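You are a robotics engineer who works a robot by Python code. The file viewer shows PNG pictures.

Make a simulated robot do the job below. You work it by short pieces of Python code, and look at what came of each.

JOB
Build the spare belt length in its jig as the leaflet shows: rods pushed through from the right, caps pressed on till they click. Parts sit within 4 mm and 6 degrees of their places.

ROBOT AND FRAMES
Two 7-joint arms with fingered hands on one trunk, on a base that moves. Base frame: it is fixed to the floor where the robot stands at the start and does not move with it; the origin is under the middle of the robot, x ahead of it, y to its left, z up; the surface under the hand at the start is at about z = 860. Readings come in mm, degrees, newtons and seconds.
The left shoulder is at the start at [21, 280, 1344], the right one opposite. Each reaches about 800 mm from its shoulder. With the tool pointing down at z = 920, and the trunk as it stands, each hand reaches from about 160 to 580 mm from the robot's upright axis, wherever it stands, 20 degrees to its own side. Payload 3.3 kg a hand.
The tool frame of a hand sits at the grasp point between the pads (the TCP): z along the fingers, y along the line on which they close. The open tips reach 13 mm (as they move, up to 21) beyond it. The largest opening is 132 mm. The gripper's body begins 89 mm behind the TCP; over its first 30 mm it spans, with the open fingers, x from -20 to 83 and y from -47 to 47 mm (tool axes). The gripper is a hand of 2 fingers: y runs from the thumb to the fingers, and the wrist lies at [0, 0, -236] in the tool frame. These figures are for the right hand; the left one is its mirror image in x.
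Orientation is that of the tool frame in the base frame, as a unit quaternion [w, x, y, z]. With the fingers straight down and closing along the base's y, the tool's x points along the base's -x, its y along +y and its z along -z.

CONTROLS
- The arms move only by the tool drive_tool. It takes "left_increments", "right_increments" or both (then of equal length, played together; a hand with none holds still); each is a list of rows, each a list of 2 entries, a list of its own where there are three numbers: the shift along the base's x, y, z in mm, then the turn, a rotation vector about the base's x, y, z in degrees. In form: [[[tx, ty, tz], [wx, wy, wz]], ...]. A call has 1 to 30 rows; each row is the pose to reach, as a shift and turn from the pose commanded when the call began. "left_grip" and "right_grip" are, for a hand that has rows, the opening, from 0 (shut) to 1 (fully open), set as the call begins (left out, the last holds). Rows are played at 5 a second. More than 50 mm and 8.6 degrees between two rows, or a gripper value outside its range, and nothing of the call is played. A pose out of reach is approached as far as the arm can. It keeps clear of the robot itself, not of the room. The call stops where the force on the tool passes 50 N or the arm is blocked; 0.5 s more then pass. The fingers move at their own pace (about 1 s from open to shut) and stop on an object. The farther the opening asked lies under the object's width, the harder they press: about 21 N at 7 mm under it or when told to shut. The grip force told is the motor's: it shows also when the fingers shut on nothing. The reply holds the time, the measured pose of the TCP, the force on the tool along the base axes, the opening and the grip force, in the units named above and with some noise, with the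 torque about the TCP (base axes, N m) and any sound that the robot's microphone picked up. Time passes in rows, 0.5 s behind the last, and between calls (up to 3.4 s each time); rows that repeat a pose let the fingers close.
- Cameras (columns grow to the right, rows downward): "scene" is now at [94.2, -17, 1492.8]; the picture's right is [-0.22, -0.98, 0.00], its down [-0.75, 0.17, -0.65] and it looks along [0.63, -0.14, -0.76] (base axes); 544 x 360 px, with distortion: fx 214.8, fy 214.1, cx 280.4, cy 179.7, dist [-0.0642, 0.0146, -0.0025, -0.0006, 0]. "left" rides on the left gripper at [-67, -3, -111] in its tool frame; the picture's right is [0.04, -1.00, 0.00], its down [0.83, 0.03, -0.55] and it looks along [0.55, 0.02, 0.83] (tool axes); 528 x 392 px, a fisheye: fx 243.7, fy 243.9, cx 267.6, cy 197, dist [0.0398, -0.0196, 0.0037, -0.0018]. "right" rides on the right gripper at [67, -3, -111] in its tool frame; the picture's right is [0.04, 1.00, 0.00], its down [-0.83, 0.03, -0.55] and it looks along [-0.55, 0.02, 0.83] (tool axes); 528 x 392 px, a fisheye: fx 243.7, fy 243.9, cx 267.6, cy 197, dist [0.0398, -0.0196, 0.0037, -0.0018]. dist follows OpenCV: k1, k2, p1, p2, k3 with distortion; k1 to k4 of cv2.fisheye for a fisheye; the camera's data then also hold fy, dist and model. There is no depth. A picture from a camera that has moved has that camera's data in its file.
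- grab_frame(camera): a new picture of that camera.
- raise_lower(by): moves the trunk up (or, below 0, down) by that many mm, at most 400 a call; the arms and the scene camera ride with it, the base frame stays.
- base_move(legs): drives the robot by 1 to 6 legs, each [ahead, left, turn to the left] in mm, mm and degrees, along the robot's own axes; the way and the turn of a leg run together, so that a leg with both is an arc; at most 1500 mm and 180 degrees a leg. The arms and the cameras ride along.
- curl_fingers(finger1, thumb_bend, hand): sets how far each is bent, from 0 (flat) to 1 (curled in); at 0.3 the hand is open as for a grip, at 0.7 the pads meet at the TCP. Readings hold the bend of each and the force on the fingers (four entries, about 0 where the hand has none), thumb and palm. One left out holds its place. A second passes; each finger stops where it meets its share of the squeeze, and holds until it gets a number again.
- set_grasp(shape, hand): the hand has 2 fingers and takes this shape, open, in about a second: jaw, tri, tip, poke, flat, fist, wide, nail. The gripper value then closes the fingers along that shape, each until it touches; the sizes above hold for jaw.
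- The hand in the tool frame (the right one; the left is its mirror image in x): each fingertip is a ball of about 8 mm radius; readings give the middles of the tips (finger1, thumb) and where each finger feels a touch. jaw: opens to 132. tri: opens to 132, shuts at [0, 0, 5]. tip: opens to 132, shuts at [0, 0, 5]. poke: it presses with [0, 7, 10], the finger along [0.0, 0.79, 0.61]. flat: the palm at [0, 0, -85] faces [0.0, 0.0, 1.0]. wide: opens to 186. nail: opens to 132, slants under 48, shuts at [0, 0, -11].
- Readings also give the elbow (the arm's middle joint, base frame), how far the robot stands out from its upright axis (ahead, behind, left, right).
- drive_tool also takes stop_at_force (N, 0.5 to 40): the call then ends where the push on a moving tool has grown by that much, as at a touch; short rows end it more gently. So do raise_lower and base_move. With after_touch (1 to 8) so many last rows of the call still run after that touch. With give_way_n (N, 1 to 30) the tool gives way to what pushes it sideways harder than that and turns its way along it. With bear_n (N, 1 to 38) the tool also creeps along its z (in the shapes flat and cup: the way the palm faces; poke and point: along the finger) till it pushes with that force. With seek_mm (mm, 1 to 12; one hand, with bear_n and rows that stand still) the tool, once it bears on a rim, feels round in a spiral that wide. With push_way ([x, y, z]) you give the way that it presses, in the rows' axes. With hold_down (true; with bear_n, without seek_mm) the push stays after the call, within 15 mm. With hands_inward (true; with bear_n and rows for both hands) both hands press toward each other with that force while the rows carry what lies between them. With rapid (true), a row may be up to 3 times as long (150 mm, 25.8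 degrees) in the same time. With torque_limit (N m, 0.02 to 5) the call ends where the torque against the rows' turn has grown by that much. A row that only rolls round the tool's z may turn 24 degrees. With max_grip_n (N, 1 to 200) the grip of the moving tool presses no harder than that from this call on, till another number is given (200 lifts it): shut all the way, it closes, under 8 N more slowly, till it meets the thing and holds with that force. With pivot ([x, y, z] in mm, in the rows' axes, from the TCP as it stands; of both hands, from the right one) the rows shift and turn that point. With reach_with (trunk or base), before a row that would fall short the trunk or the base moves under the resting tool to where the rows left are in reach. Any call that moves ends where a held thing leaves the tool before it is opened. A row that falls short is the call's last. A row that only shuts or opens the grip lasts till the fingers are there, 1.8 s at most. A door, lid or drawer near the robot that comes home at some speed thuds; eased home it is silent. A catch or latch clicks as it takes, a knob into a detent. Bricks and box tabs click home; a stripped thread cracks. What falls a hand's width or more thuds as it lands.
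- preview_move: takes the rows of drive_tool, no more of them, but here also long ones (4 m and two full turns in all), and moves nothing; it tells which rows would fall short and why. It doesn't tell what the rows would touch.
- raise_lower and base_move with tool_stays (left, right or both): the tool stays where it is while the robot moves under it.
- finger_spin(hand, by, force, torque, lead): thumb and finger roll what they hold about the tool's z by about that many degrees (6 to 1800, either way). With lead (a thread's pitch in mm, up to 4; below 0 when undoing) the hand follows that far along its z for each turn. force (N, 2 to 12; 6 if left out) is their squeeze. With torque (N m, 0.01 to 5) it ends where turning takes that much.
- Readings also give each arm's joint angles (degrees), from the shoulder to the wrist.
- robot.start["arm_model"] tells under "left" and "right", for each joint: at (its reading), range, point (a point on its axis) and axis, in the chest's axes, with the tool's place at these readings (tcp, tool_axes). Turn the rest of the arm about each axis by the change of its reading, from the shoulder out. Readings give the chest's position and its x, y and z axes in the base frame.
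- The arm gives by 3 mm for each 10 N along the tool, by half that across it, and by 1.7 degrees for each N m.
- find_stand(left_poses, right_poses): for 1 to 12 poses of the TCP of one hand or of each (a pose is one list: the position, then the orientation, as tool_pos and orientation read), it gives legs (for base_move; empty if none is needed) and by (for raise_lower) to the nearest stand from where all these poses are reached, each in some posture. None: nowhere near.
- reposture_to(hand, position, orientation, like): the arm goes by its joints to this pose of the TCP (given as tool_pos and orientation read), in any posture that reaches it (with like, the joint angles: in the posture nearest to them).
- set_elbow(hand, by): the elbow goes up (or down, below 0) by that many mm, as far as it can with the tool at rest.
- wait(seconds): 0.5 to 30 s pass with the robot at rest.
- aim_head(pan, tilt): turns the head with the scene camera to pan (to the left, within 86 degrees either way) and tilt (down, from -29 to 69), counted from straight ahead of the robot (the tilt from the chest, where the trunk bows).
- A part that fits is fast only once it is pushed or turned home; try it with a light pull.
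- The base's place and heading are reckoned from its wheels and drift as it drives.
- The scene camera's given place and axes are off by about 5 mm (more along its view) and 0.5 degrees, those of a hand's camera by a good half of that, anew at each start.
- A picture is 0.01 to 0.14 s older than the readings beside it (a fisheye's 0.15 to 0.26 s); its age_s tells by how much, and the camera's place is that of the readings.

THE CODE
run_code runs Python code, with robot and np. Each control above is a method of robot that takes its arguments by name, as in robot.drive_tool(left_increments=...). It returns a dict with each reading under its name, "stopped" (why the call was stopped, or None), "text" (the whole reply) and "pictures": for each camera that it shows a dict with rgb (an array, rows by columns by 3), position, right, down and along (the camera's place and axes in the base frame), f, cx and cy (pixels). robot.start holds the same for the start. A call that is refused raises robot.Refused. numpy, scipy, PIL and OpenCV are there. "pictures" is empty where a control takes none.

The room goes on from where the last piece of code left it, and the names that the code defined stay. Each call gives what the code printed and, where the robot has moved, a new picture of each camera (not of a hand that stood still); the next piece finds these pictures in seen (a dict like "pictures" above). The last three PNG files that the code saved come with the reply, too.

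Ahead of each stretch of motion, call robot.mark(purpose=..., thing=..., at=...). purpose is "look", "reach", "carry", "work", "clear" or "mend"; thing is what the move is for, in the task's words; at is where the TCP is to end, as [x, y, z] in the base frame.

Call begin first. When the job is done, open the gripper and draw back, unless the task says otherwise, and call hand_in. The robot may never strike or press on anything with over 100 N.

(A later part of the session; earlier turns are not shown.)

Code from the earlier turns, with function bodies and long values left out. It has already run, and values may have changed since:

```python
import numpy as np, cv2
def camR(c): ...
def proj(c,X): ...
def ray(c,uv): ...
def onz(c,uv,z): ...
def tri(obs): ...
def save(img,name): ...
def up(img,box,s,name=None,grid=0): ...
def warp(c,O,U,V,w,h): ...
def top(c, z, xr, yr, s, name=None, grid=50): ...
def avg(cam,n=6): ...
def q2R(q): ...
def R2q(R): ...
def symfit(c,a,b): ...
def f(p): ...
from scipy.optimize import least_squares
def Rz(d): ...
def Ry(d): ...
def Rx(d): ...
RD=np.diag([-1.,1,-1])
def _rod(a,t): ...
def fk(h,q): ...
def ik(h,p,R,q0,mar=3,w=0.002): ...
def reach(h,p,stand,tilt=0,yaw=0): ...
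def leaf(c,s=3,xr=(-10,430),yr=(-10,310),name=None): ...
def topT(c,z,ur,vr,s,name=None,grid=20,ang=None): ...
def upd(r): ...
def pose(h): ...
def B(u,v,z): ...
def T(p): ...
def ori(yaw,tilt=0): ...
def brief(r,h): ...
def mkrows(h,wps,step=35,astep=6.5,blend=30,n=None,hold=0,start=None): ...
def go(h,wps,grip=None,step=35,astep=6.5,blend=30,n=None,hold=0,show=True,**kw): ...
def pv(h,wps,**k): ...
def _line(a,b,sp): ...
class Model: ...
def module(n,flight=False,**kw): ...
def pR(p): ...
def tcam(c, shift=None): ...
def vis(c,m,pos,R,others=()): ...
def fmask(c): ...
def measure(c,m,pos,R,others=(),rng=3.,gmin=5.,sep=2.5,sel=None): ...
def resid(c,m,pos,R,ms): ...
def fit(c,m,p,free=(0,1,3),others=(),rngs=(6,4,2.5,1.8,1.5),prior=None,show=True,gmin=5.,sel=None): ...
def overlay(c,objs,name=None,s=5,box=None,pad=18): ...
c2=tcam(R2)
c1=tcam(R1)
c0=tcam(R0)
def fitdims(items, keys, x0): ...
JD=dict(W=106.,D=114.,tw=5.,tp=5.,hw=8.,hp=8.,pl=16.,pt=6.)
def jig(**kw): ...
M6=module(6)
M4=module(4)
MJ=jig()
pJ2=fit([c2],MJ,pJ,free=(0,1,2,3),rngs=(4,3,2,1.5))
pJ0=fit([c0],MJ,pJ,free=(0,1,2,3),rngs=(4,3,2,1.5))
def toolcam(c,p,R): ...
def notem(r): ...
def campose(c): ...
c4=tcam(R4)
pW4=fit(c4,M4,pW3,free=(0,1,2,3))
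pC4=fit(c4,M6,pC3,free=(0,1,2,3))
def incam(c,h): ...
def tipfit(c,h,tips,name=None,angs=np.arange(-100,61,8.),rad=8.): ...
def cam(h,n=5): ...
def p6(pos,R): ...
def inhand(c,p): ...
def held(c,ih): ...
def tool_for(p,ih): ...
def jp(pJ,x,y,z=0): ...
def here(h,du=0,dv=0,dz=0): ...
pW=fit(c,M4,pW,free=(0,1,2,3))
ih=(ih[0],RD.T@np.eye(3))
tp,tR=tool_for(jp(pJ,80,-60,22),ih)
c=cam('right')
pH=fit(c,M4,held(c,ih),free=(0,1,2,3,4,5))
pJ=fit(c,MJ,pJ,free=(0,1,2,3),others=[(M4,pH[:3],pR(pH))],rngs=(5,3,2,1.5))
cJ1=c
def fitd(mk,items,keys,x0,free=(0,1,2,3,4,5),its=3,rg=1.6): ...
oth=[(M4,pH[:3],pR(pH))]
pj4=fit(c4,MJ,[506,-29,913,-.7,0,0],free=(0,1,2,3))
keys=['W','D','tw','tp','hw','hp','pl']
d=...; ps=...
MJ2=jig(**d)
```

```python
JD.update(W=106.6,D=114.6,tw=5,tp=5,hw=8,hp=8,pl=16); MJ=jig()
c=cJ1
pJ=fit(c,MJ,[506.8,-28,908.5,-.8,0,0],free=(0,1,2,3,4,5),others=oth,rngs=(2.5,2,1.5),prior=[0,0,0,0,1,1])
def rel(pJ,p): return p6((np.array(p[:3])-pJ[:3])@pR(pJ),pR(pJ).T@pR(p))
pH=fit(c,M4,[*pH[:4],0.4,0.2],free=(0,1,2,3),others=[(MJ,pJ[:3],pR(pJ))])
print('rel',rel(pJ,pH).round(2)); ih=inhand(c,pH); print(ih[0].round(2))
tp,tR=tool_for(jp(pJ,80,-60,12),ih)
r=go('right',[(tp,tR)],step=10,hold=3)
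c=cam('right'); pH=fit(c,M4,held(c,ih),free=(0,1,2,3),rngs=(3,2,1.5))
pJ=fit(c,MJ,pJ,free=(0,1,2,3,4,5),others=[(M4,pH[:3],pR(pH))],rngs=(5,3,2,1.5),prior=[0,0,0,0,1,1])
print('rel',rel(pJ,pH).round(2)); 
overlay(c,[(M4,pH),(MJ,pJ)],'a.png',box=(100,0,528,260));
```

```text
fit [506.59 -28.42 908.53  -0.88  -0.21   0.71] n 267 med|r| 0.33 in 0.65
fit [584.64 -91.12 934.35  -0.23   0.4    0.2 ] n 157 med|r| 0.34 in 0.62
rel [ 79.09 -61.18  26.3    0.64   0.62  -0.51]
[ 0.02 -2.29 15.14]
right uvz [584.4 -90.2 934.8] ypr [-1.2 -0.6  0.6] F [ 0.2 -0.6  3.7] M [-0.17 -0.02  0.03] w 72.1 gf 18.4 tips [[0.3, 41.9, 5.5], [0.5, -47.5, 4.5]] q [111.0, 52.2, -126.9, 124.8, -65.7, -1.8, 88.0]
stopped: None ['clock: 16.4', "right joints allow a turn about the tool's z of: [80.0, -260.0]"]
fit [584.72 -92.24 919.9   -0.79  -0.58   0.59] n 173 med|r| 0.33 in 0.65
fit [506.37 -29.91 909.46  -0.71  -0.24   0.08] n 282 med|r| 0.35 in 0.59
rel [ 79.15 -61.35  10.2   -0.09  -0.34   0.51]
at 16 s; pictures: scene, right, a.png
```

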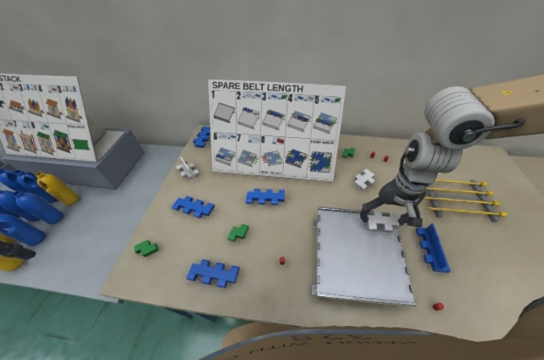

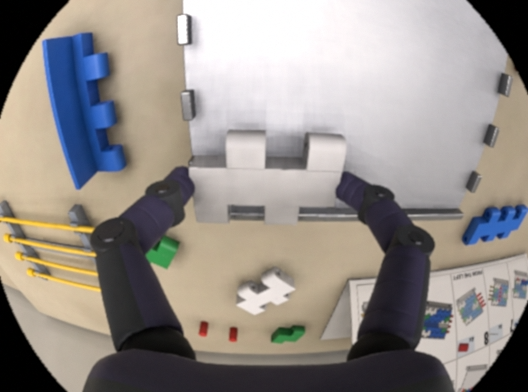

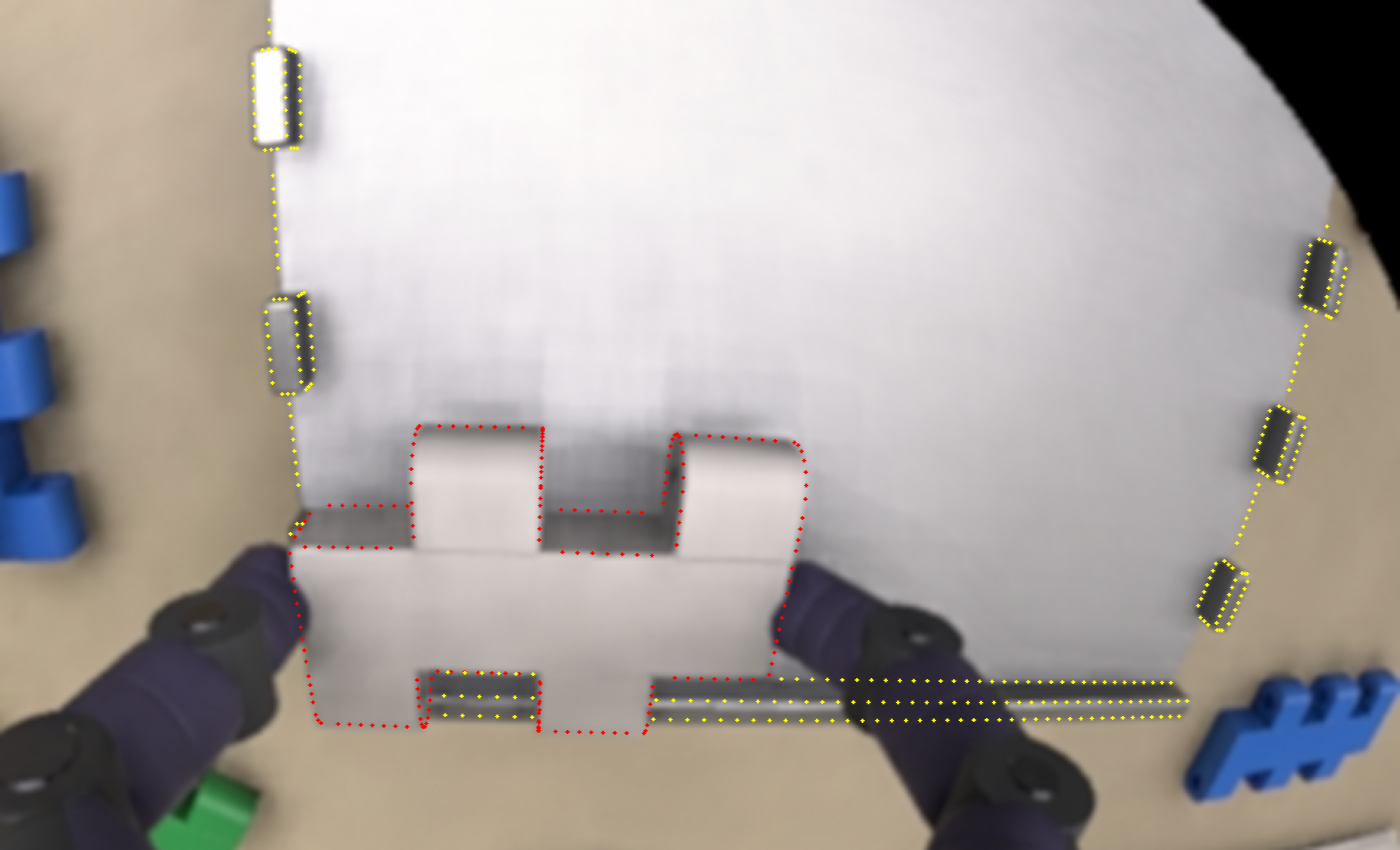

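```python
print('\n'.join(l for l in r['text'].split('\n') if not l.startswith('left')))
cJ2=c
oth2=[(M4,pH[:3],pR(pH))]
d,ps=fitd(jig,[(cJ1,(),[506.59,-28.42,908.53,-.88,-.21,.71],oth),(cJ2,(),pJ,oth2)],keys,[106.6,114.6,5,5,10,9,16],its=4,rg=1.5)
MJ2=jig(**d)
a=overlay(c,[(M4,pH),(MJ2,ps[1])],None,box=(165,0,235,240),s=4);b=overlay(c,[(M4,pH),(MJ2,ps[1])],None,box=(380,0,528,240),s=4)
save(np.hstack([a,up(c['rgb'],(165,0,235,240),4),b,up(c['rgb'],(380,0,528,240),4)]),'a.png')
```

```text
clock: 16.4
right_tool_pos: [526.5, -269.1, 934.8]
right_orientation: [0.006, 0.169, 0.986, 0.004]
right_ft_force: [0.0, -0.6, 3.7]
right_mean force: [0.31, -0.3, 2.77]
right_moment: [-0.17, 0.04, 0.03]
right_width: 72.1
right_finger_force: 18.4
right_shape: jaw
right_bend: [0.49, 0.48]
right_finger forces: [18.5, 0.1, 0.1, 0.1, 18.9, 0.1]
right_fingertips: [[0.3, 41.9, 5.5], [0.5, -47.5, 4.5]]
right_touch: [[0.1, 38.2, 5.1], [0.1, -42.1, 5.7]]
right_joint angles: [111.0, 52.2, -126.9, 124.8, -65.7, -1.8, 88.0]
right_elbow: [424.6, -429.5, 1324.5]
right joints allow a turn about the tool's z of: [80.0, -260.0]
trunk travel left (down, up): [-555.0, 206.0]
robot x, y, heading: [215.3, 67.5, 0.2]
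stands out: [414.0, 295.0, 548.0, 568.0]
chest position: [221.8, 66.4, 1270.8]
chest axes: [[0.9999, 0.0034, -0.0136], [-0.0034, 1.0, 0.0002], [0.0136, -0.0002, 0.9999]]
head pan, tilt: [-12.6, 49.6]
{'W': 105.87, 'D': 113.31, 'tw': 3.9, 'tp': 4.51, 'hw': 10.59, 'hp': 8.5, 'pl': 15.85} med 0.172
    [506.87 -28.05 909.9   -0.79  -0.24  -0.18]
    [506.4  -29.99 909.87  -0.66  -0.17  -0.06]
at 16 s; pictures: a.png
```

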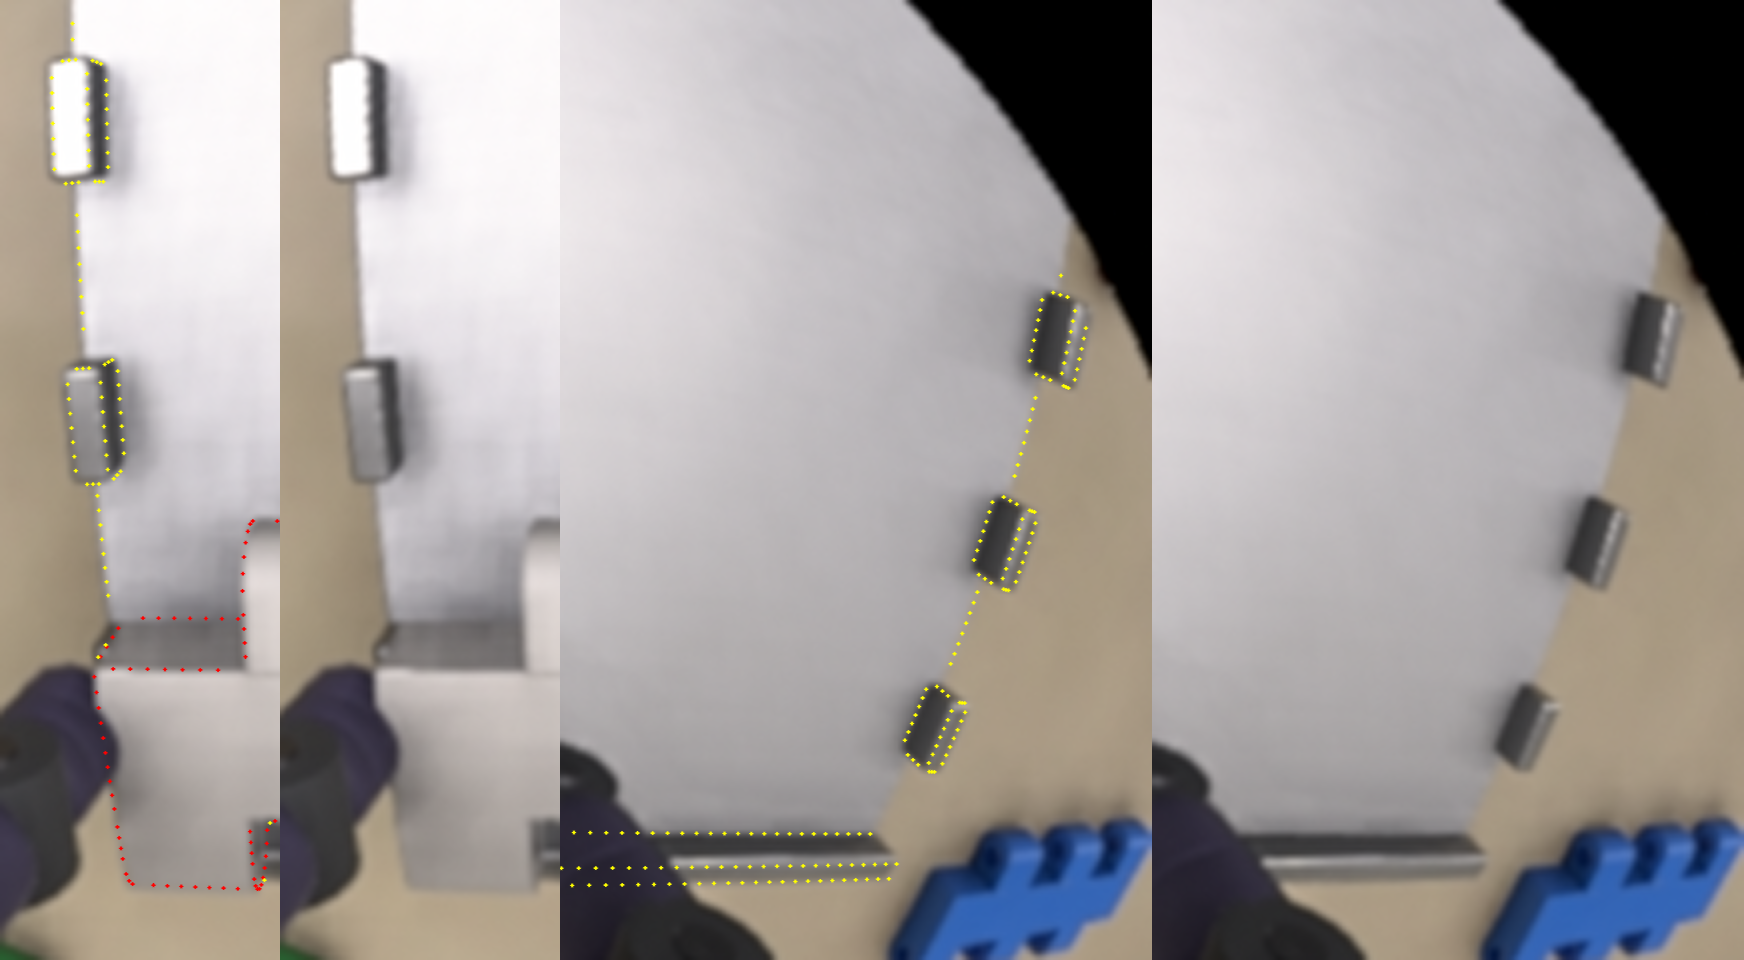

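```python
JD.update(W=106,D=114,tw=5,tp=5,hw=10,hp=9.5,pl=16); MJ=jig()
def both(c,m,ih,pJ,placed=(),free=(0,1,2,3)):
    oth=[(mm,pp[:3],pR(pp)) for mm,pp in placed]
    pH=fit(c,m,held(c,ih),free=free,rngs=(3,2,1.5))
    pJ=fit(c,MJ,pJ,free=(0,1,2,3,4,5),others=oth+[(m,pH[:3],pR(pH))],rngs=(5,3,2,1.5),prior=[0,0,0,0,2,2])
    print('rel',rel(pJ,pH).round(2)); return pH,pJ
pH,pJ=both(c,M4,ih,pJ)
r=go('right',[(here('right',0.6,1.4,0),None)],n=1,hold=3)
print(r['right_mean force'] if 'right_mean force' in r else '', r.get('right_touch'))
c=cam('right'); pH,pJ=both(c,M4,ih,pJ)
```

```text
fit [584.72 -92.24 919.9   -0.79  -0.58   0.59] n 173 med|r| 0.33 in 0.65
fit [506.36 -30.11 909.17  -0.61  -0.39  -0.03] n 276 med|r| 0.45 in 0.53
rel [ 79.08 -61.3   10.16  -0.19  -0.19   0.62]
right uvz [585.8 -87.4 935.1] ypr [-1.2 -0.6  0.7] F [ 0.1  0.1 -0.2] M [-0.01  0.01 -0.01] w 72.2 gf 18.3 tips [[0.3, 41.9, 5.5], [0.5, -47.5, 4.5]] q [110.8, 52.0, -126.7, 124.5, -65.5, -1.8, 87.9]
stopped: None ['clock: 17.3', "right joints allow a turn about the tool's z of: [80.0, -260.0]"]
[0.42, -0.19, -0.29] [[-0.1, 38.5, 4.5], [-0.1, -42.3, 5.1]]
fit [586.07 -89.45 919.69  -0.94  -0.56   0.7 ] n 162 med|r| 0.24 in 0.67
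fit [506.69 -29.47 910.09  -0.61  -0.5   -0.02] n 278 med|r| 0.44 in 0.56
rel [ 80.09 -59.13   8.89  -0.34  -0.06   0.72]
at 17 s; pictures: scene
```

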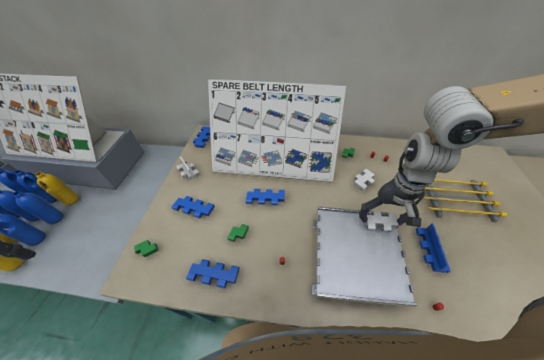

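```python
r=go('right',[(here('right',0,-0.6,-7),None)],n=4,hold=2,stop_at_force=2.0)
print(r.get('right_mean force'), r.get('right_touch'))
r=upd(robot.wait(seconds=0.5)); brief(r,'right')
c=cam('right'); pH,pJ=both(c,M4,ih,pJ)
overlay(c,[(M4,pH),(MJ,pJ)],'a.png',box=(100,0,528,260));
```

```text
right uvz [586.  -87.3 931.5] ypr [-1.3 -0.5  0.5] F [0.1 0.3 0.1] M [-0.07 -0.    0.  ] w 72.1 gf 18.3 tips [[0.3, 41.9, 5.5], [0.5, -47.5, 4.5]] q [106.2, 52.6, -122.9, 123.1, -67.3, -3.6, 86.9]
stopped: stopped in row 4 (right hand): the force on the tool changed by as much as was asked; the commanded pose now lies on the row's line, as far along as the tool got ['clock: 18.6', "right joints allow a turn about the tool's z of: [80.0, -260.0]", "stopped in row 4 (right hand): the force on the tool changed by as much as was asked; the commanded pose now lies on the row's line, as far along as the tool got"]
None [[0.3, 37.8, 5.1], [-0.4, -42.1, 5.6]]
right uvz [585.9 -87.4 931.5] ypr [-1.3 -0.5  0.7] F [0.3 0.1 1.8] M [-0.06 -0.03  0.02] w 72.1 gf 18.4 tips [[0.3, 41.9, 5.5], [0.5, -47.5, 4.5]] q [106.3, 52.7, -122.9, 123.2, -67.2, -3.6, 86.9]
stopped: None ['clock: 19.1']
fit [586.09 -89.4  916.19  -1.08  -0.45   0.69] n 164 med|r| 0.25 in 0.73
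fit [506.21 -29.35 909.35  -0.75  -0.44   0.06] n 282 med|r| 0.52 in 0.48
rel [ 80.72 -58.99   6.29  -0.32  -0.01   0.62]
at 19 s; pictures: scene, a.png
```

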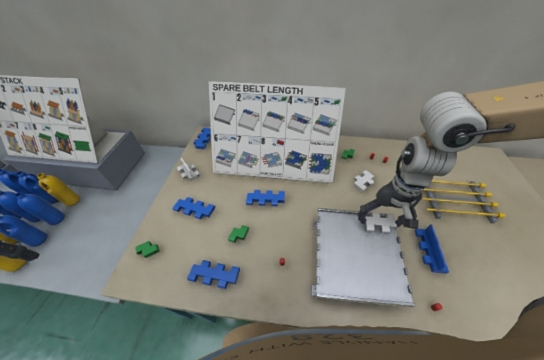

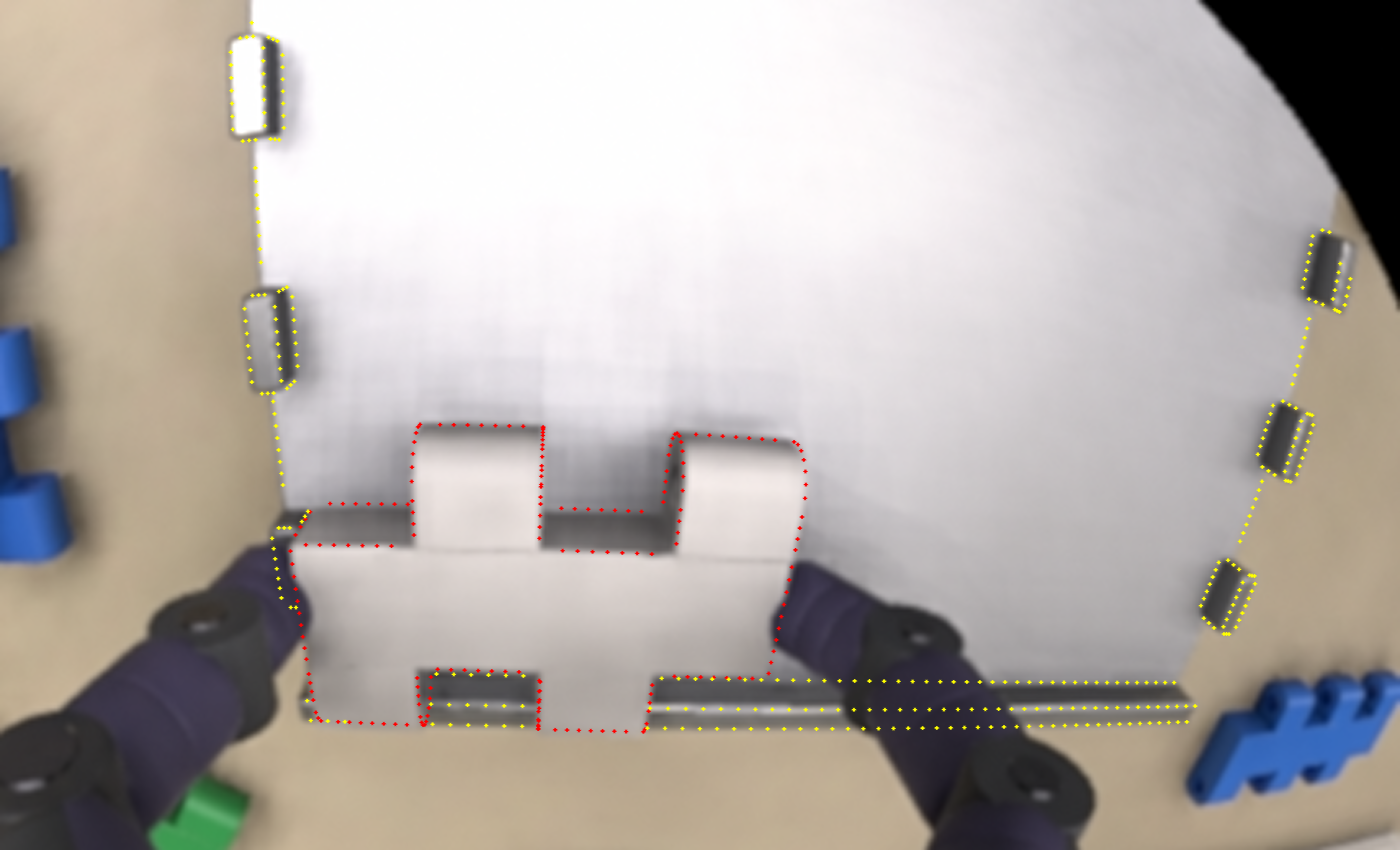

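```python
r=go('right',[(here('right',-0.5,-1.0,0.4),None)],n=1,hold=3)
c=cam('right'); pH,pJ=both(c,M4,ih,pJ)
robot.mark(purpose='clear',thing='white belt module',at=list(here('right',0,0,40)))
r=go('right',[(here('right',0,0,0),None)],n=1,hold=3,grip=0.72)
c=cam('right'); 
pA=fit(c,M4,jp(pJ,80,-60,0),free=(0,1,2,3),rngs=(4,3,2,1.5)); print(rel(pJ,pA).round(2))
overlay(c,[(M4,pA),(MJ,pJ)],'a.png',box=(100,0,528,260)); cJ3=c
```

```text
right uvz [586.1 -87.2 932.7] ypr [-1.2 -0.6  0.7] F [ 0.4 -0.8 -0.9] M [-0.01  0.01 -0.01] w 72.1 gf 18.0 tips [[0.3, 41.9, 5.5], [0.5, -47.5, 4.5]] q [106.4, 52.9, -122.8, 123.5, -67.3, -3.6, 86.9]
stopped: None ['clock: 19.9', "right joints allow a turn about the tool's z of: [80.0, -260.0]"]
fit [586.24 -89.19 917.63  -0.89  -0.56   0.7 ] n 149 med|r| 0.27 in 0.72
fit [507.17 -29.2  909.65  -0.62  -0.51   0.  ] n 265 med|r| 0.39 in 0.56
rel [ 79.78 -59.13   7.27  -0.27  -0.05   0.7 ]
right uvz [586.1 -87.2 932.7] ypr [-1.2 -0.6  0.7] F [ 1.3 -0.1  0.3] M [-0.03 -0.02 -0.01] w 97.0 gf 0.1 tips [[0.3, 55.9, 4.8], [-0.3, -56.3, 5.6]] q [106.4, 52.9, -122.8, 123.5, -67.2, -3.6, 86.9]
stopped: None ['clock: 21.7', "right joints allow a turn about the tool's z of: [80.0, -260.0]"]
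fit [586.55 -89.14 911.56  -0.91  -0.51   0.  ] n 177 med|r| 0.23 in 0.69
[ 80.04 -59.09   1.19  -0.29  -0.    -0.  ]
at 22 s; pictures: scene, right, a.png
```

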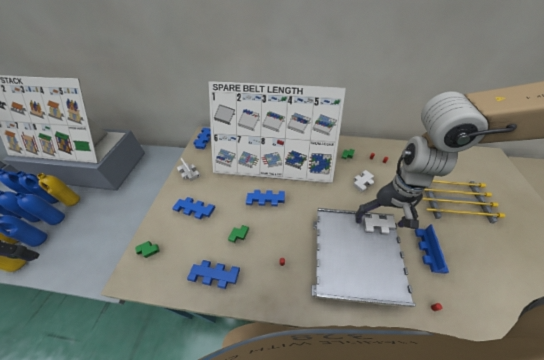

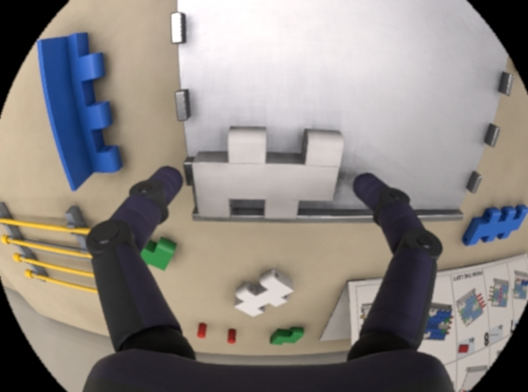

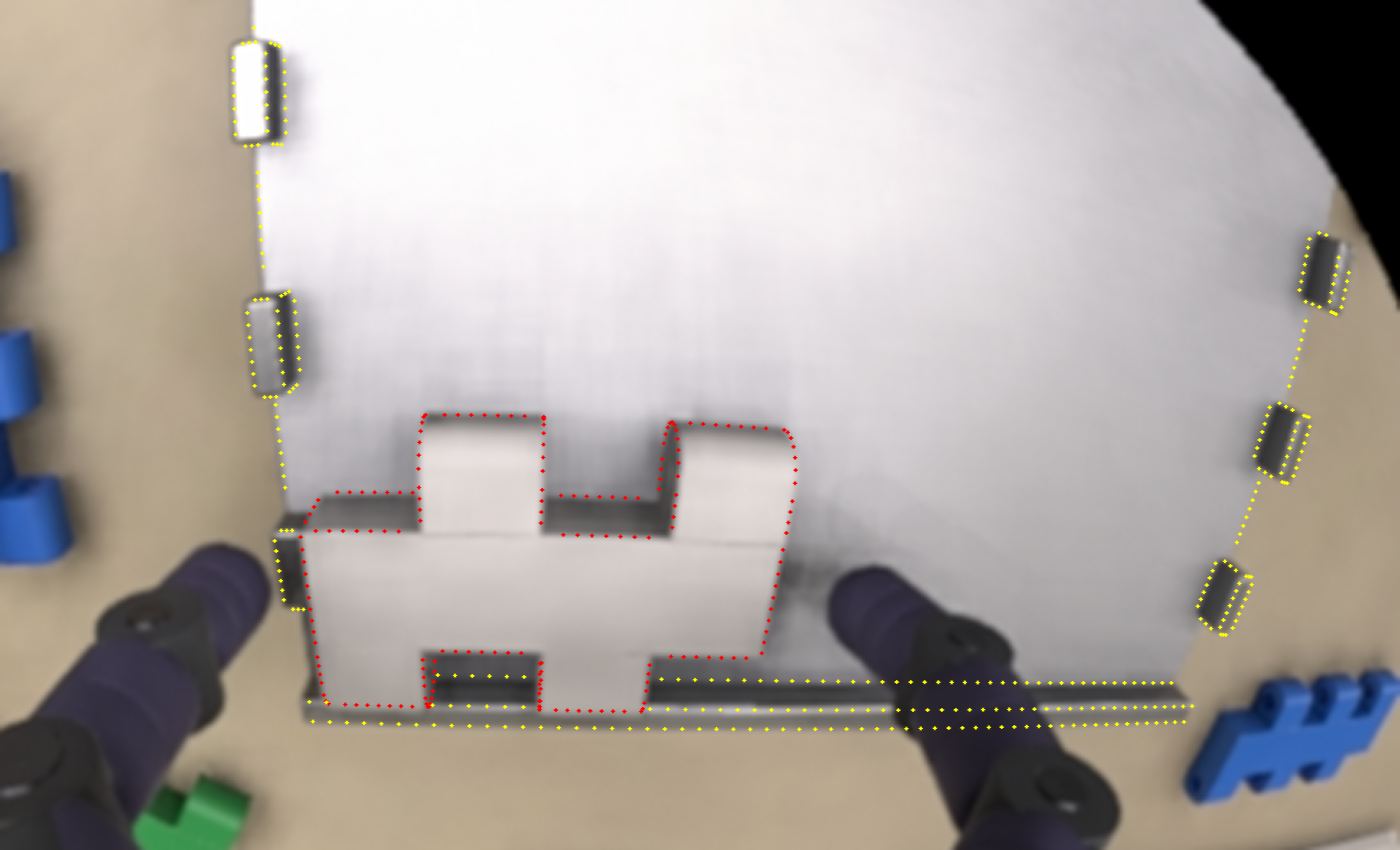

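```python
src5b=r'''
JD=dict(W=106.,D=114.,Wi=101.,Di=109.,hw=10.,hp=10.,pl=16.,pt=6.)
def jig(**kw):
    d=dict(JD);d.update(kw);W,D,Wi,Di,hw,hp,pl,pt=[d[k] for k in ('W','D','Wi','Di','hw','hp','pl','pt')]
    m=Model();m.box([-D,-W,-pt],[D,W,0])
    for sy in (-1,1):
        for k in range(-2,3):
            lo=[40*k-pl/2,min(sy*W,sy*Wi),0];hi=[40*k+pl/2,max(sy*W,sy*Wi),hp];m.box(lo,hi)
            m.edge([lo[0]+1,sy*(W-.3),hp-.3],[hi[0]-1,sy*(W-.3),hp-.3],[0,sy*6,6],5)
            m.edge([lo[0]+1,sy*Wi,0],[hi[0]-1,sy*Wi,0],[0,-sy,1],8)
            for sx,x in ((-1,lo[0]),(1,hi[0])):
                m.edge([x,sy*Wi,1.5],[x,sy*Wi,hp-2],[sx,-sy,0],4)
        for k in (-1.5,-.5,.5,1.5):
            m.edge([40*k-9,sy*W,0],[40*k+9,sy*W,0],[0,sy,1],10)
    for sx in (-1,1):
        m.box([min(sx*D,sx*Di),-W,0],[max(sx*D,sx*Di),W,hw])
        m.edge([sx*(D-.3),-W,hw-.3],[sx*(D-.3),W,hw-.3],[sx*6,0,6],30)
        m.edge([sx*Di,-W,0],[sx*Di,W,0],[-sx,0,1],50)
    return m.done()
'''
open('lib5.py','w').write(src5b); exec(src5b); MJ=jig()
oth3=[(M4,pA[:3],pR(pA))]
keys=['W','D','Wi','Di','hp','pl']
items=[(cJ1,(),[506.87,-28.05,909.9,-.79,-.24,-.18],oth),(cJ2,(),[506.4,-30,909.87,-.66,-.17,-.06],oth2),(cJ3,(),[507,-29.2,910,-.62,-.5,0],oth3),(c1,(),[505.5,-30.7,910,-.85,0,0],()),(c0,(),[505.5,-30.7,912,-.7,0,0],())]
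d,ps=fitd(jig,items,keys,[JD[k] for k in keys],its=4,rg=2)
MJ2=jig(**d)
overlay(cJ3,[(M4,pA),(MJ2,ps[2])],'a.png',box=(150,0,528,260));
print(rel(ps[2],pA).round(2))
```

```text
{'W': 106.08, 'D': 114.96, 'Wi': 101.69, 'Di': 110.01, 'hp': 9.7, 'pl': 16.04} med 0.139
    [506.63 -27.84 909.63  -0.85  -0.05  -0.23]
    [506.19 -29.79 909.62  -0.74  -0.04  -0.1 ]
    [507.01 -28.86 910.26  -0.7   -0.07  -0.21]
    [506.51 -30.46 909.85  -0.79   0.33  -0.8 ]
    [506.35 -30.97 910.29  -0.98  -0.25  -0.85]
[ 80.28 -59.31   0.98  -0.21  -0.44   0.21]
at 22 s; pictures: a.png
```

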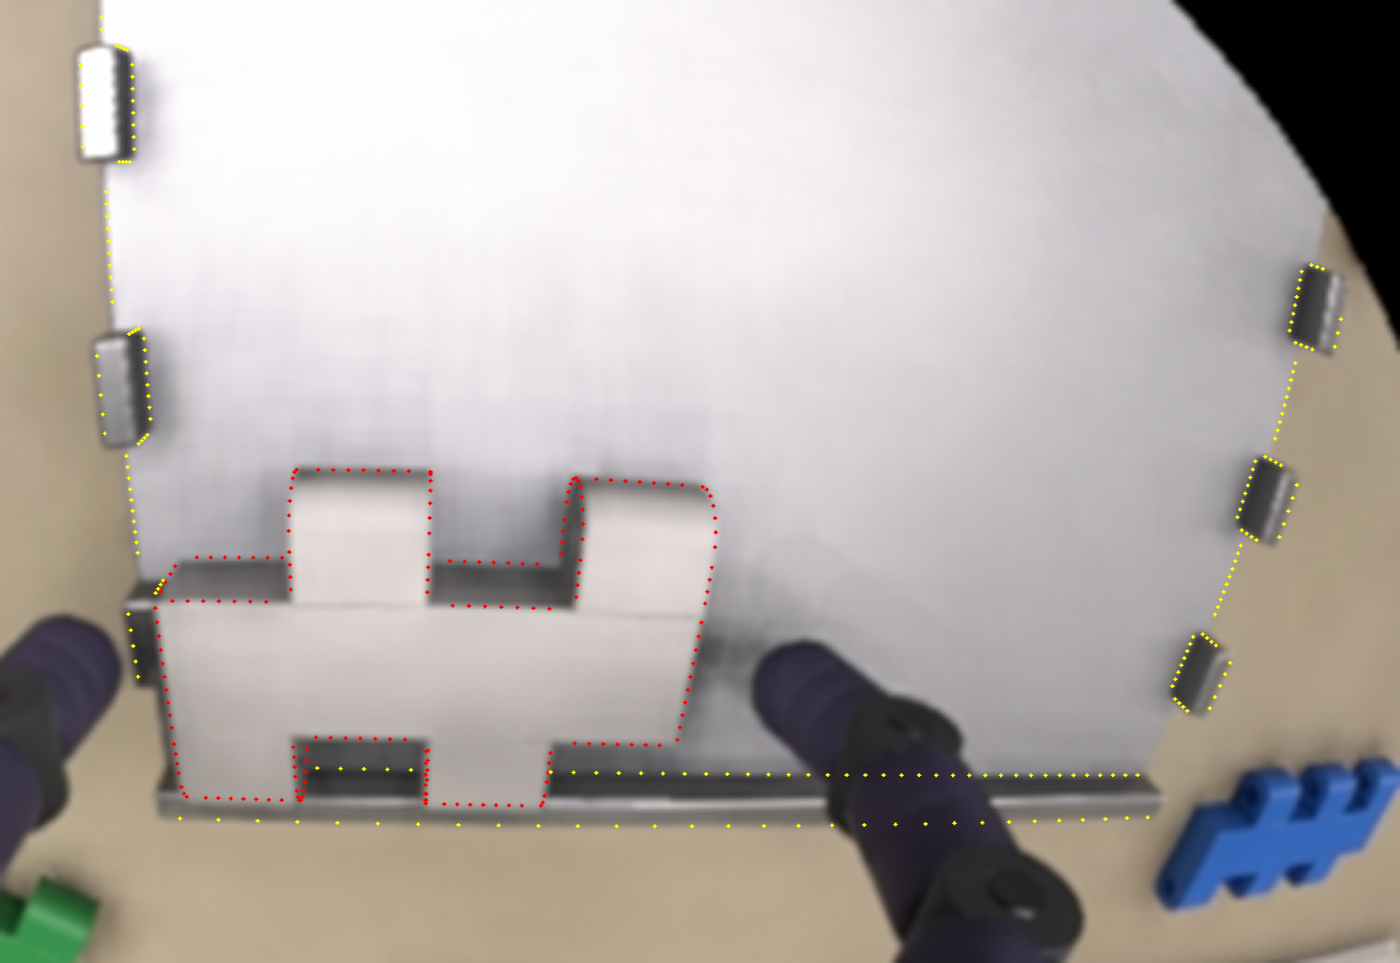

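```python
JD.update(W=106.1,D=115,Wi=101.6,Di=110,hw=10,hp=9.8); MJ=jig()
pJ=ps[2].copy()
PL={'r1w':(M4,np.array([80.3,-59.3,0,-.2,0,0]))}   # placed modules in the jig frame
pC=np.array([677,234,860,2.45,0,0.])
robot.mark(purpose='reach',thing='blue belt module',at=list(B(677,234,877)))
wp=[(here('right',0,0,38),None),(B(668,190,955),ori(2)),(B(677,234,908),ori(2.45))]
r=go('right',wp,grip=1.0,hold=3,step=40)
c=cam('right'); pC=fit(c,M6,pC,free=(0,1,2,3)); print(inhand(c,pC)[0].round(2))
overlay(c,[(M6,pC)],'a.png',pad=40);
```

```text
right uvz [672.4 210.9 928.9] ypr [2.1 0.  0. ] F [ 0.4 -0.1 -1.1] M [ 0.01 -0.01  0.  ] w 131.6 gf 0.0 tips [[-0.1, 74.1, 4.7], [-0.3, -74.3, 4.9]] q [94.8, -16.0, -130.0, 37.1, -65.5, 34.4, 75.7]
stopped: None ['clock: 24.9', "right hand out of reach, approached as far as the arm can: row 10 (row 10: the arm would meet the robot's body; short by 14.0 mm and 0.0 degrees)", "right joints allow a turn about the tool's z of: [20.0, -270.0]"]
fit [679.11 230.67 860.64   2.37   0.     0.  ] n 260 med|r| 0.2 in 0.75
[-7.44 19.53 68.26]
at 25 s; pictures: scene, right, a.png
```

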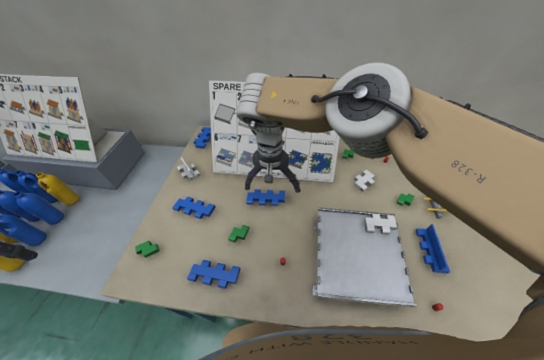

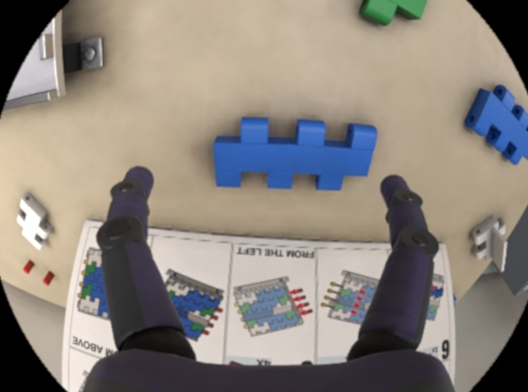

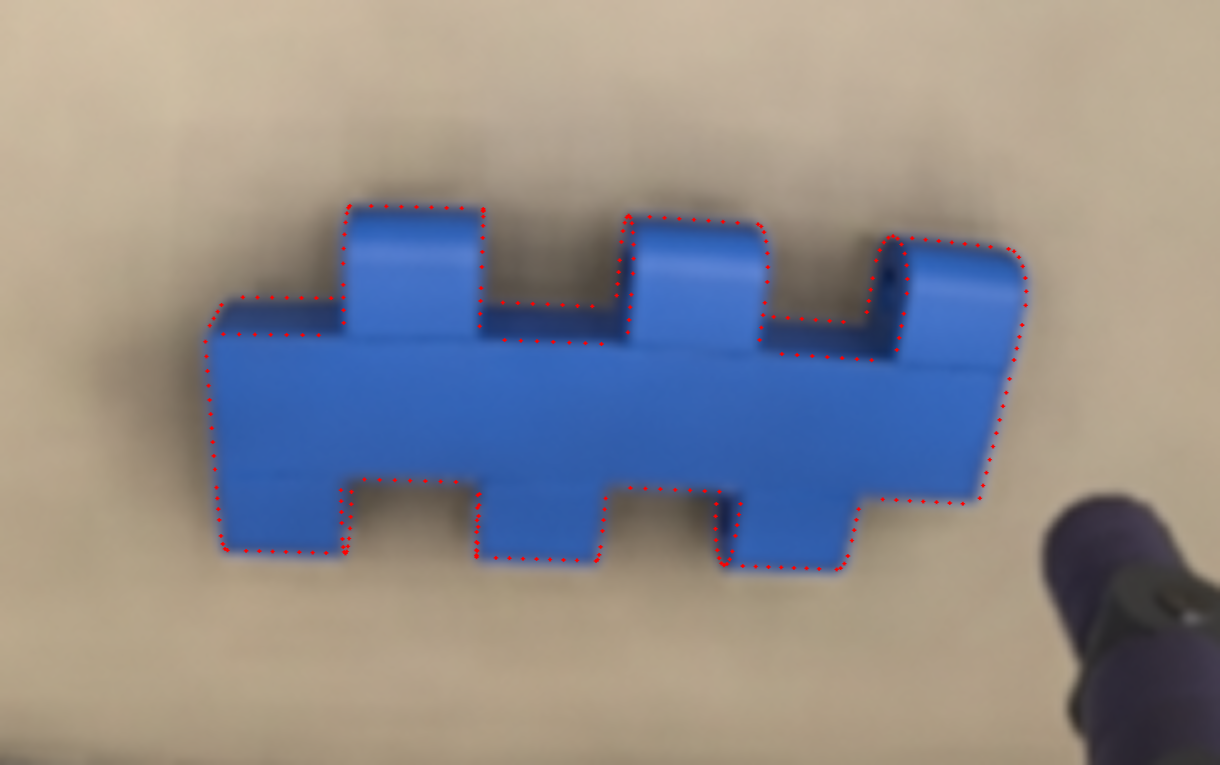

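```python
r=upd(robot.base_move(legs=[[0,0,9]],tool_stays='right')); brief(r,'right'); print(r['robot x, y, heading'])
r=upd(robot.wait(seconds=0.5))
c=cam('right'); pC=fit(c,M6,pC,free=(0,1,2,3)); print(inhand(c,pC)[0].round(2))
wp=[(B(pC[0],pC[1],pC[2]+42),ori(pC[3])),(B(pC[0],pC[1],pC[2]+17),None)]
pv('right',wp,step=20);
```

```text
right uvz [669.7 209.4 928.8] ypr [ 2.1 -0.1 -0.2] F [-0.3 -0.1 -0.8] M [-0.01 -0.   -0.01] w 131.6 gf 0.0 tips [[-0.1, 74.1, 4.7], [-0.3, -74.3, 4.9]] q [96.9, 5.3, -117.4, 64.8, -68.1, 16.5, 86.7]
stopped: None ['clock: 26.7']
[215.9, 66.5, 9.2]
fit [677.47 231.9  860.63   2.54   0.     0.  ] n 259 med|r| 0.22 in 0.78
[-8.74 22.67 68.05]
every row is in reach
right fingertips at the last pose, as now bent (base frame): [[738.0, 81.0, 873.0], [697.0, -63.0, 872.0]]
at 27 s; pictures: scene, left
```

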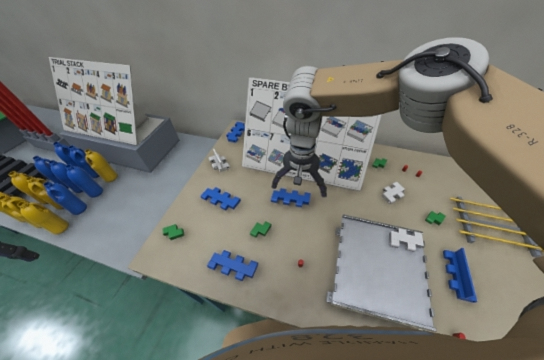

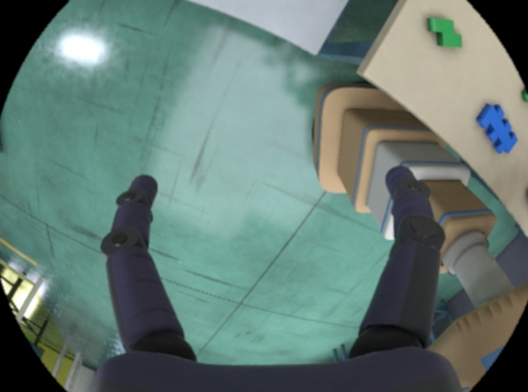

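```python
r=go('right',[(B(pC[0],pC[1],pC[2]+42),ori(pC[3])),(B(pC[0],pC[1],pC[2]+16.5),None)],step=18,hold=3,blend=8)
c=cam('right'); pC=fit(c,M6,pC,free=(0,1,2,3)); ih=inhand(c,pC); print(ih[0].round(2), rel(np.r_[c['tp'],p6(c['tp'],c['tR']@RD.T)[3:]],pC).round(2))
overlay(c,[(M6,pC)],'a.png',pad=40);
```

```text
right uvz [679.  233.5 877.9] ypr [ 2.7 -0.2  0.1] F [-0.3  0.4  0.2] M [0.01 0.03 0.  ] w 131.6 gf 0.1 tips [[-0.1, 74.1, 4.7], [-0.3, -74.3, 4.9]] q [88.8, -3.9, -123.6, 45.9, -63.1, 20.8, 80.3]
stopped: None ['clock: 29.5', "right joints allow a turn about the tool's z of: [140.0, -270.0]"]
fit [678.01 234.04 862.25   2.44   0.     0.  ] n 251 med|r| 0.3 in 0.67
[ 1.04  0.53 15.64] [ -1.04   0.53 -15.64  -0.24   0.21  -0.15]
at 30 s; pictures: scene, right, a.png
```

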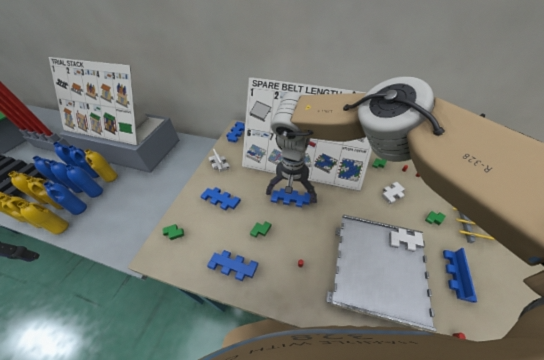

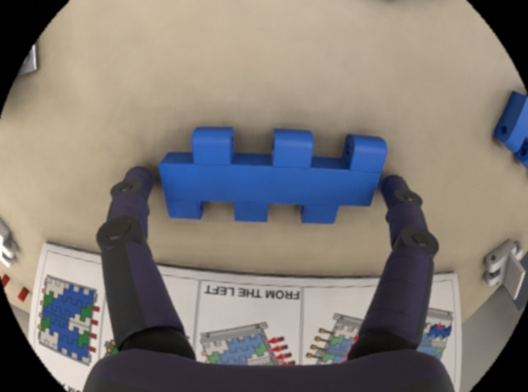

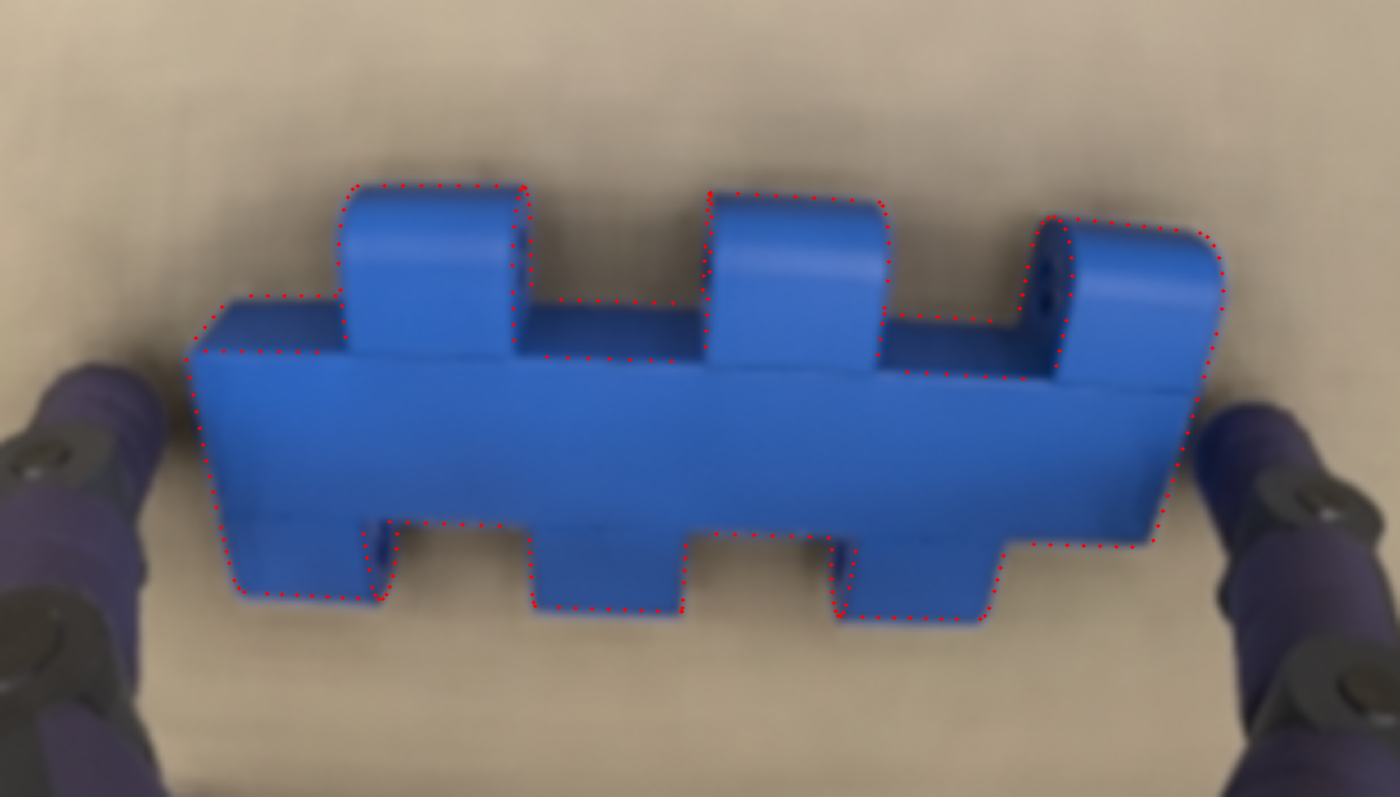

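```python
src8=r'''
DIM=dict(kw=19.1,b=11.45,t=16.,e=28.,rr=6.,fh=45.,ft=4.)
def module(n,flight=False,**kw):
    d=dict(DIM);d.update(kw);k2=d['kw']/2;b=d['b'];t=d['t'];e=d['e'];r=min(d['rr'],t/2);h=e-r;L2=(n-1)*10+k2
    m=Model();m.box([-b,-L2,0],[b,L2,t])
    for sy in (-1,1):
        for z,oz in ((0,-1),(t,1)): m.edge([-b,sy*L2,z],[b,sy*L2,z],[0,sy,oz],10)
        sx=sy
        m.edge([sx*b,sy*L2,2],[sx*b,sy*L2,t-2],[sx,sy,0],4)
    for k in range(1,n+1):
        y=(n+1-2*k)*10;sx=-1 if k%2 else 1
        m.box([min(sx*b,sx*h),y-k2,0],[max(sx*b,sx*h),y+k2,t])
        m.box([min(sx*b,sx*e),y-k2,r],[max(sx*b,sx*e),y+k2,t-r+1e-3])
        for zc in (r,t-r):
            m.cyls.append((sx*h,zc,r,y-k2,y+k2));m.sil.append((sx*h,zc,r,y-k2+2,y+k2-2,7,sx))
        for sy in (-1,1):
            for z,oz in ((0,-1),(t,1)): m.edge([sx*(b+1),y+sy*k2,z],[sx*h,y+sy*k2,z],[0,sy,oz],4)
            for an,zc in ((np.arange(8,90,18.),t-r),(-np.arange(8,90,18.),r)):
                m.arc([sx*h,y+sy*k2,zc],r,an if sx>0 else 180-an,sy)
        for z,oz in ((0,-1),(t,1)): m.edge([-sx*b,y-8,z],[-sx*b,y+8,z],[-sx,0,oz],7)
    if flight: m.box([-d['ft']/2,-L2,t],[d['ft']/2,L2,t+d['fh']],n=(0,4*n,10),skip=('bottom',))
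    return m.done()
'''
open('lib8.py','w').write(src8); exec(src8)
cB=c
d,ps=fitd(module,[(cB,(6,),pC,()),(c4,(6,),pC4,()),(c2,(6,),[676.45,232.16,863.14,2.39,0,0],())],['kw','b','t','e','rr'],[19.1,11.45,16,28,6.5],its=3)
overlay(cB,[(module(6,**d),ps[0])],'a.png',pad=10);
d2,ps2=fitd(module,[(cJ3,(4,),pA,[(MJ,pJ[:3],pR(pJ))]),(c4,(4,),pW4,())],['kw','b','t','e','rr'],[19.1,11.45,16,28,6.5],its=3)
```

```text
{'kw': 18.89, 'b': 11.36, 't': 15.19, 'e': 27.87, 'rr': 6.59} med 0.124
    [678.08 234.03 863.11   2.34  -0.47  -0.23]
    [677.46 233.35 862.81   2.21  -0.17  -0.74]
    [676.21 231.5  864.62   2.35  -0.12  -0.4 ]
{'kw': 19.08, 'b': 11.42, 't': 15.28, 'e': 28.17, 'rr': 6.59} med 0.117
    [586.62 -89.21 912.27  -1.05  -0.88  -0.51]
    [697.06  94.02 863.12 -21.4   -0.34  -0.36]
at 30 s; pictures: a.png
```

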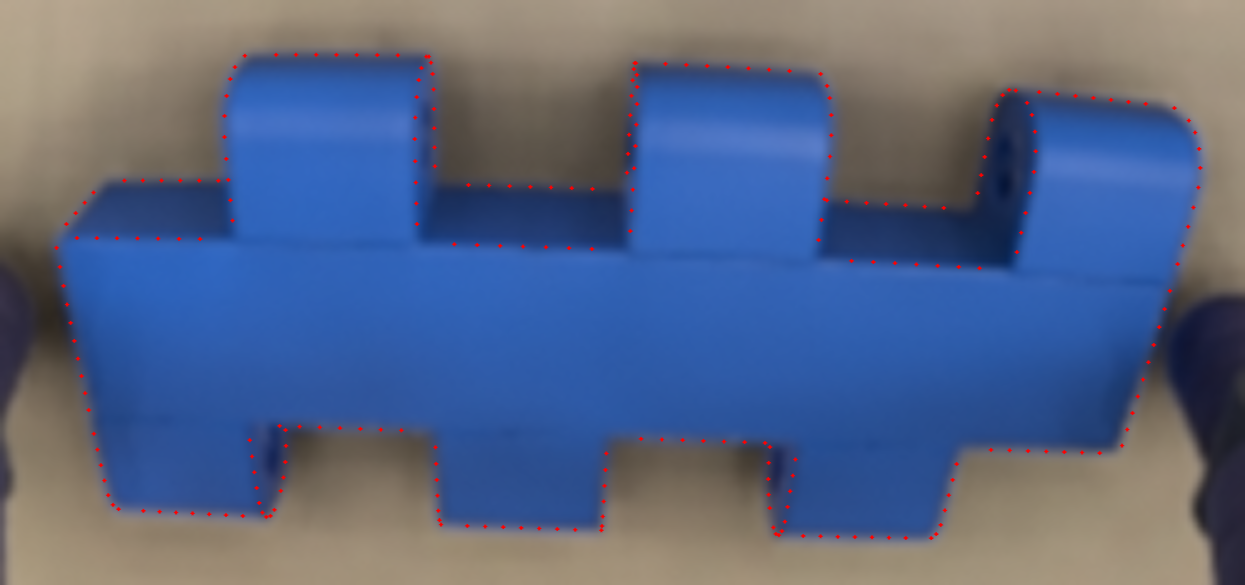

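```python
DIM.update(kw=19.0,b=11.4,t=16,e=28,rr=7.0); M6=module(6);M4=module(4);M2=module(2)
r=go('right',[(here('right',-0.8,0,0.5),None)],grip=0.78,n=1,hold=3)
c=cam('right'); pC=fit(c,M6,pC,free=(0,1,2,3)); ih=inhand(c,pC); print(ih[0].round(2))
tp,tR=tool_for(jp(pJ,80,40.5,26),ih)
robot.mark(purpose='carry',thing='blue belt module',at=list(tool_for(jp(pJ,80,40.5,10),ih)[0]))
wp=[(here('right',-3,-3,75),None),(tp+B(20,50,8),None),(tp,tR)]
pv('right',wp);
```

```text
right uvz [677.6 233.1 877.2] ypr [ 2.7 -0.2  0.1] F [ 0.6 -0.5  1.1] M [ 0.   -0.01  0.01] w 116.1 gf 21.0 tips [[-0.2, 64.3, 6.0], [-0.4, -65.7, 5.0]] q [88.9, -3.7, -123.4, 46.5, -63.2, 20.5, 80.5]
stopped: None ['clock: 30.9', "right joints allow a turn about the tool's z of: [140.0, -270.0]"]
fit [676.92 232.5  860.97   2.38   0.     0.  ] n 229 med|r| 0.24 in 0.75
[ 0.74 -0.65 16.22]
every row is in reach
right fingertips at the last pose, as now bent (base frame): [[583.0, -112.0, 947.0], [541.0, -234.0, 947.0]]
at 31 s; pictures: scene, right
```

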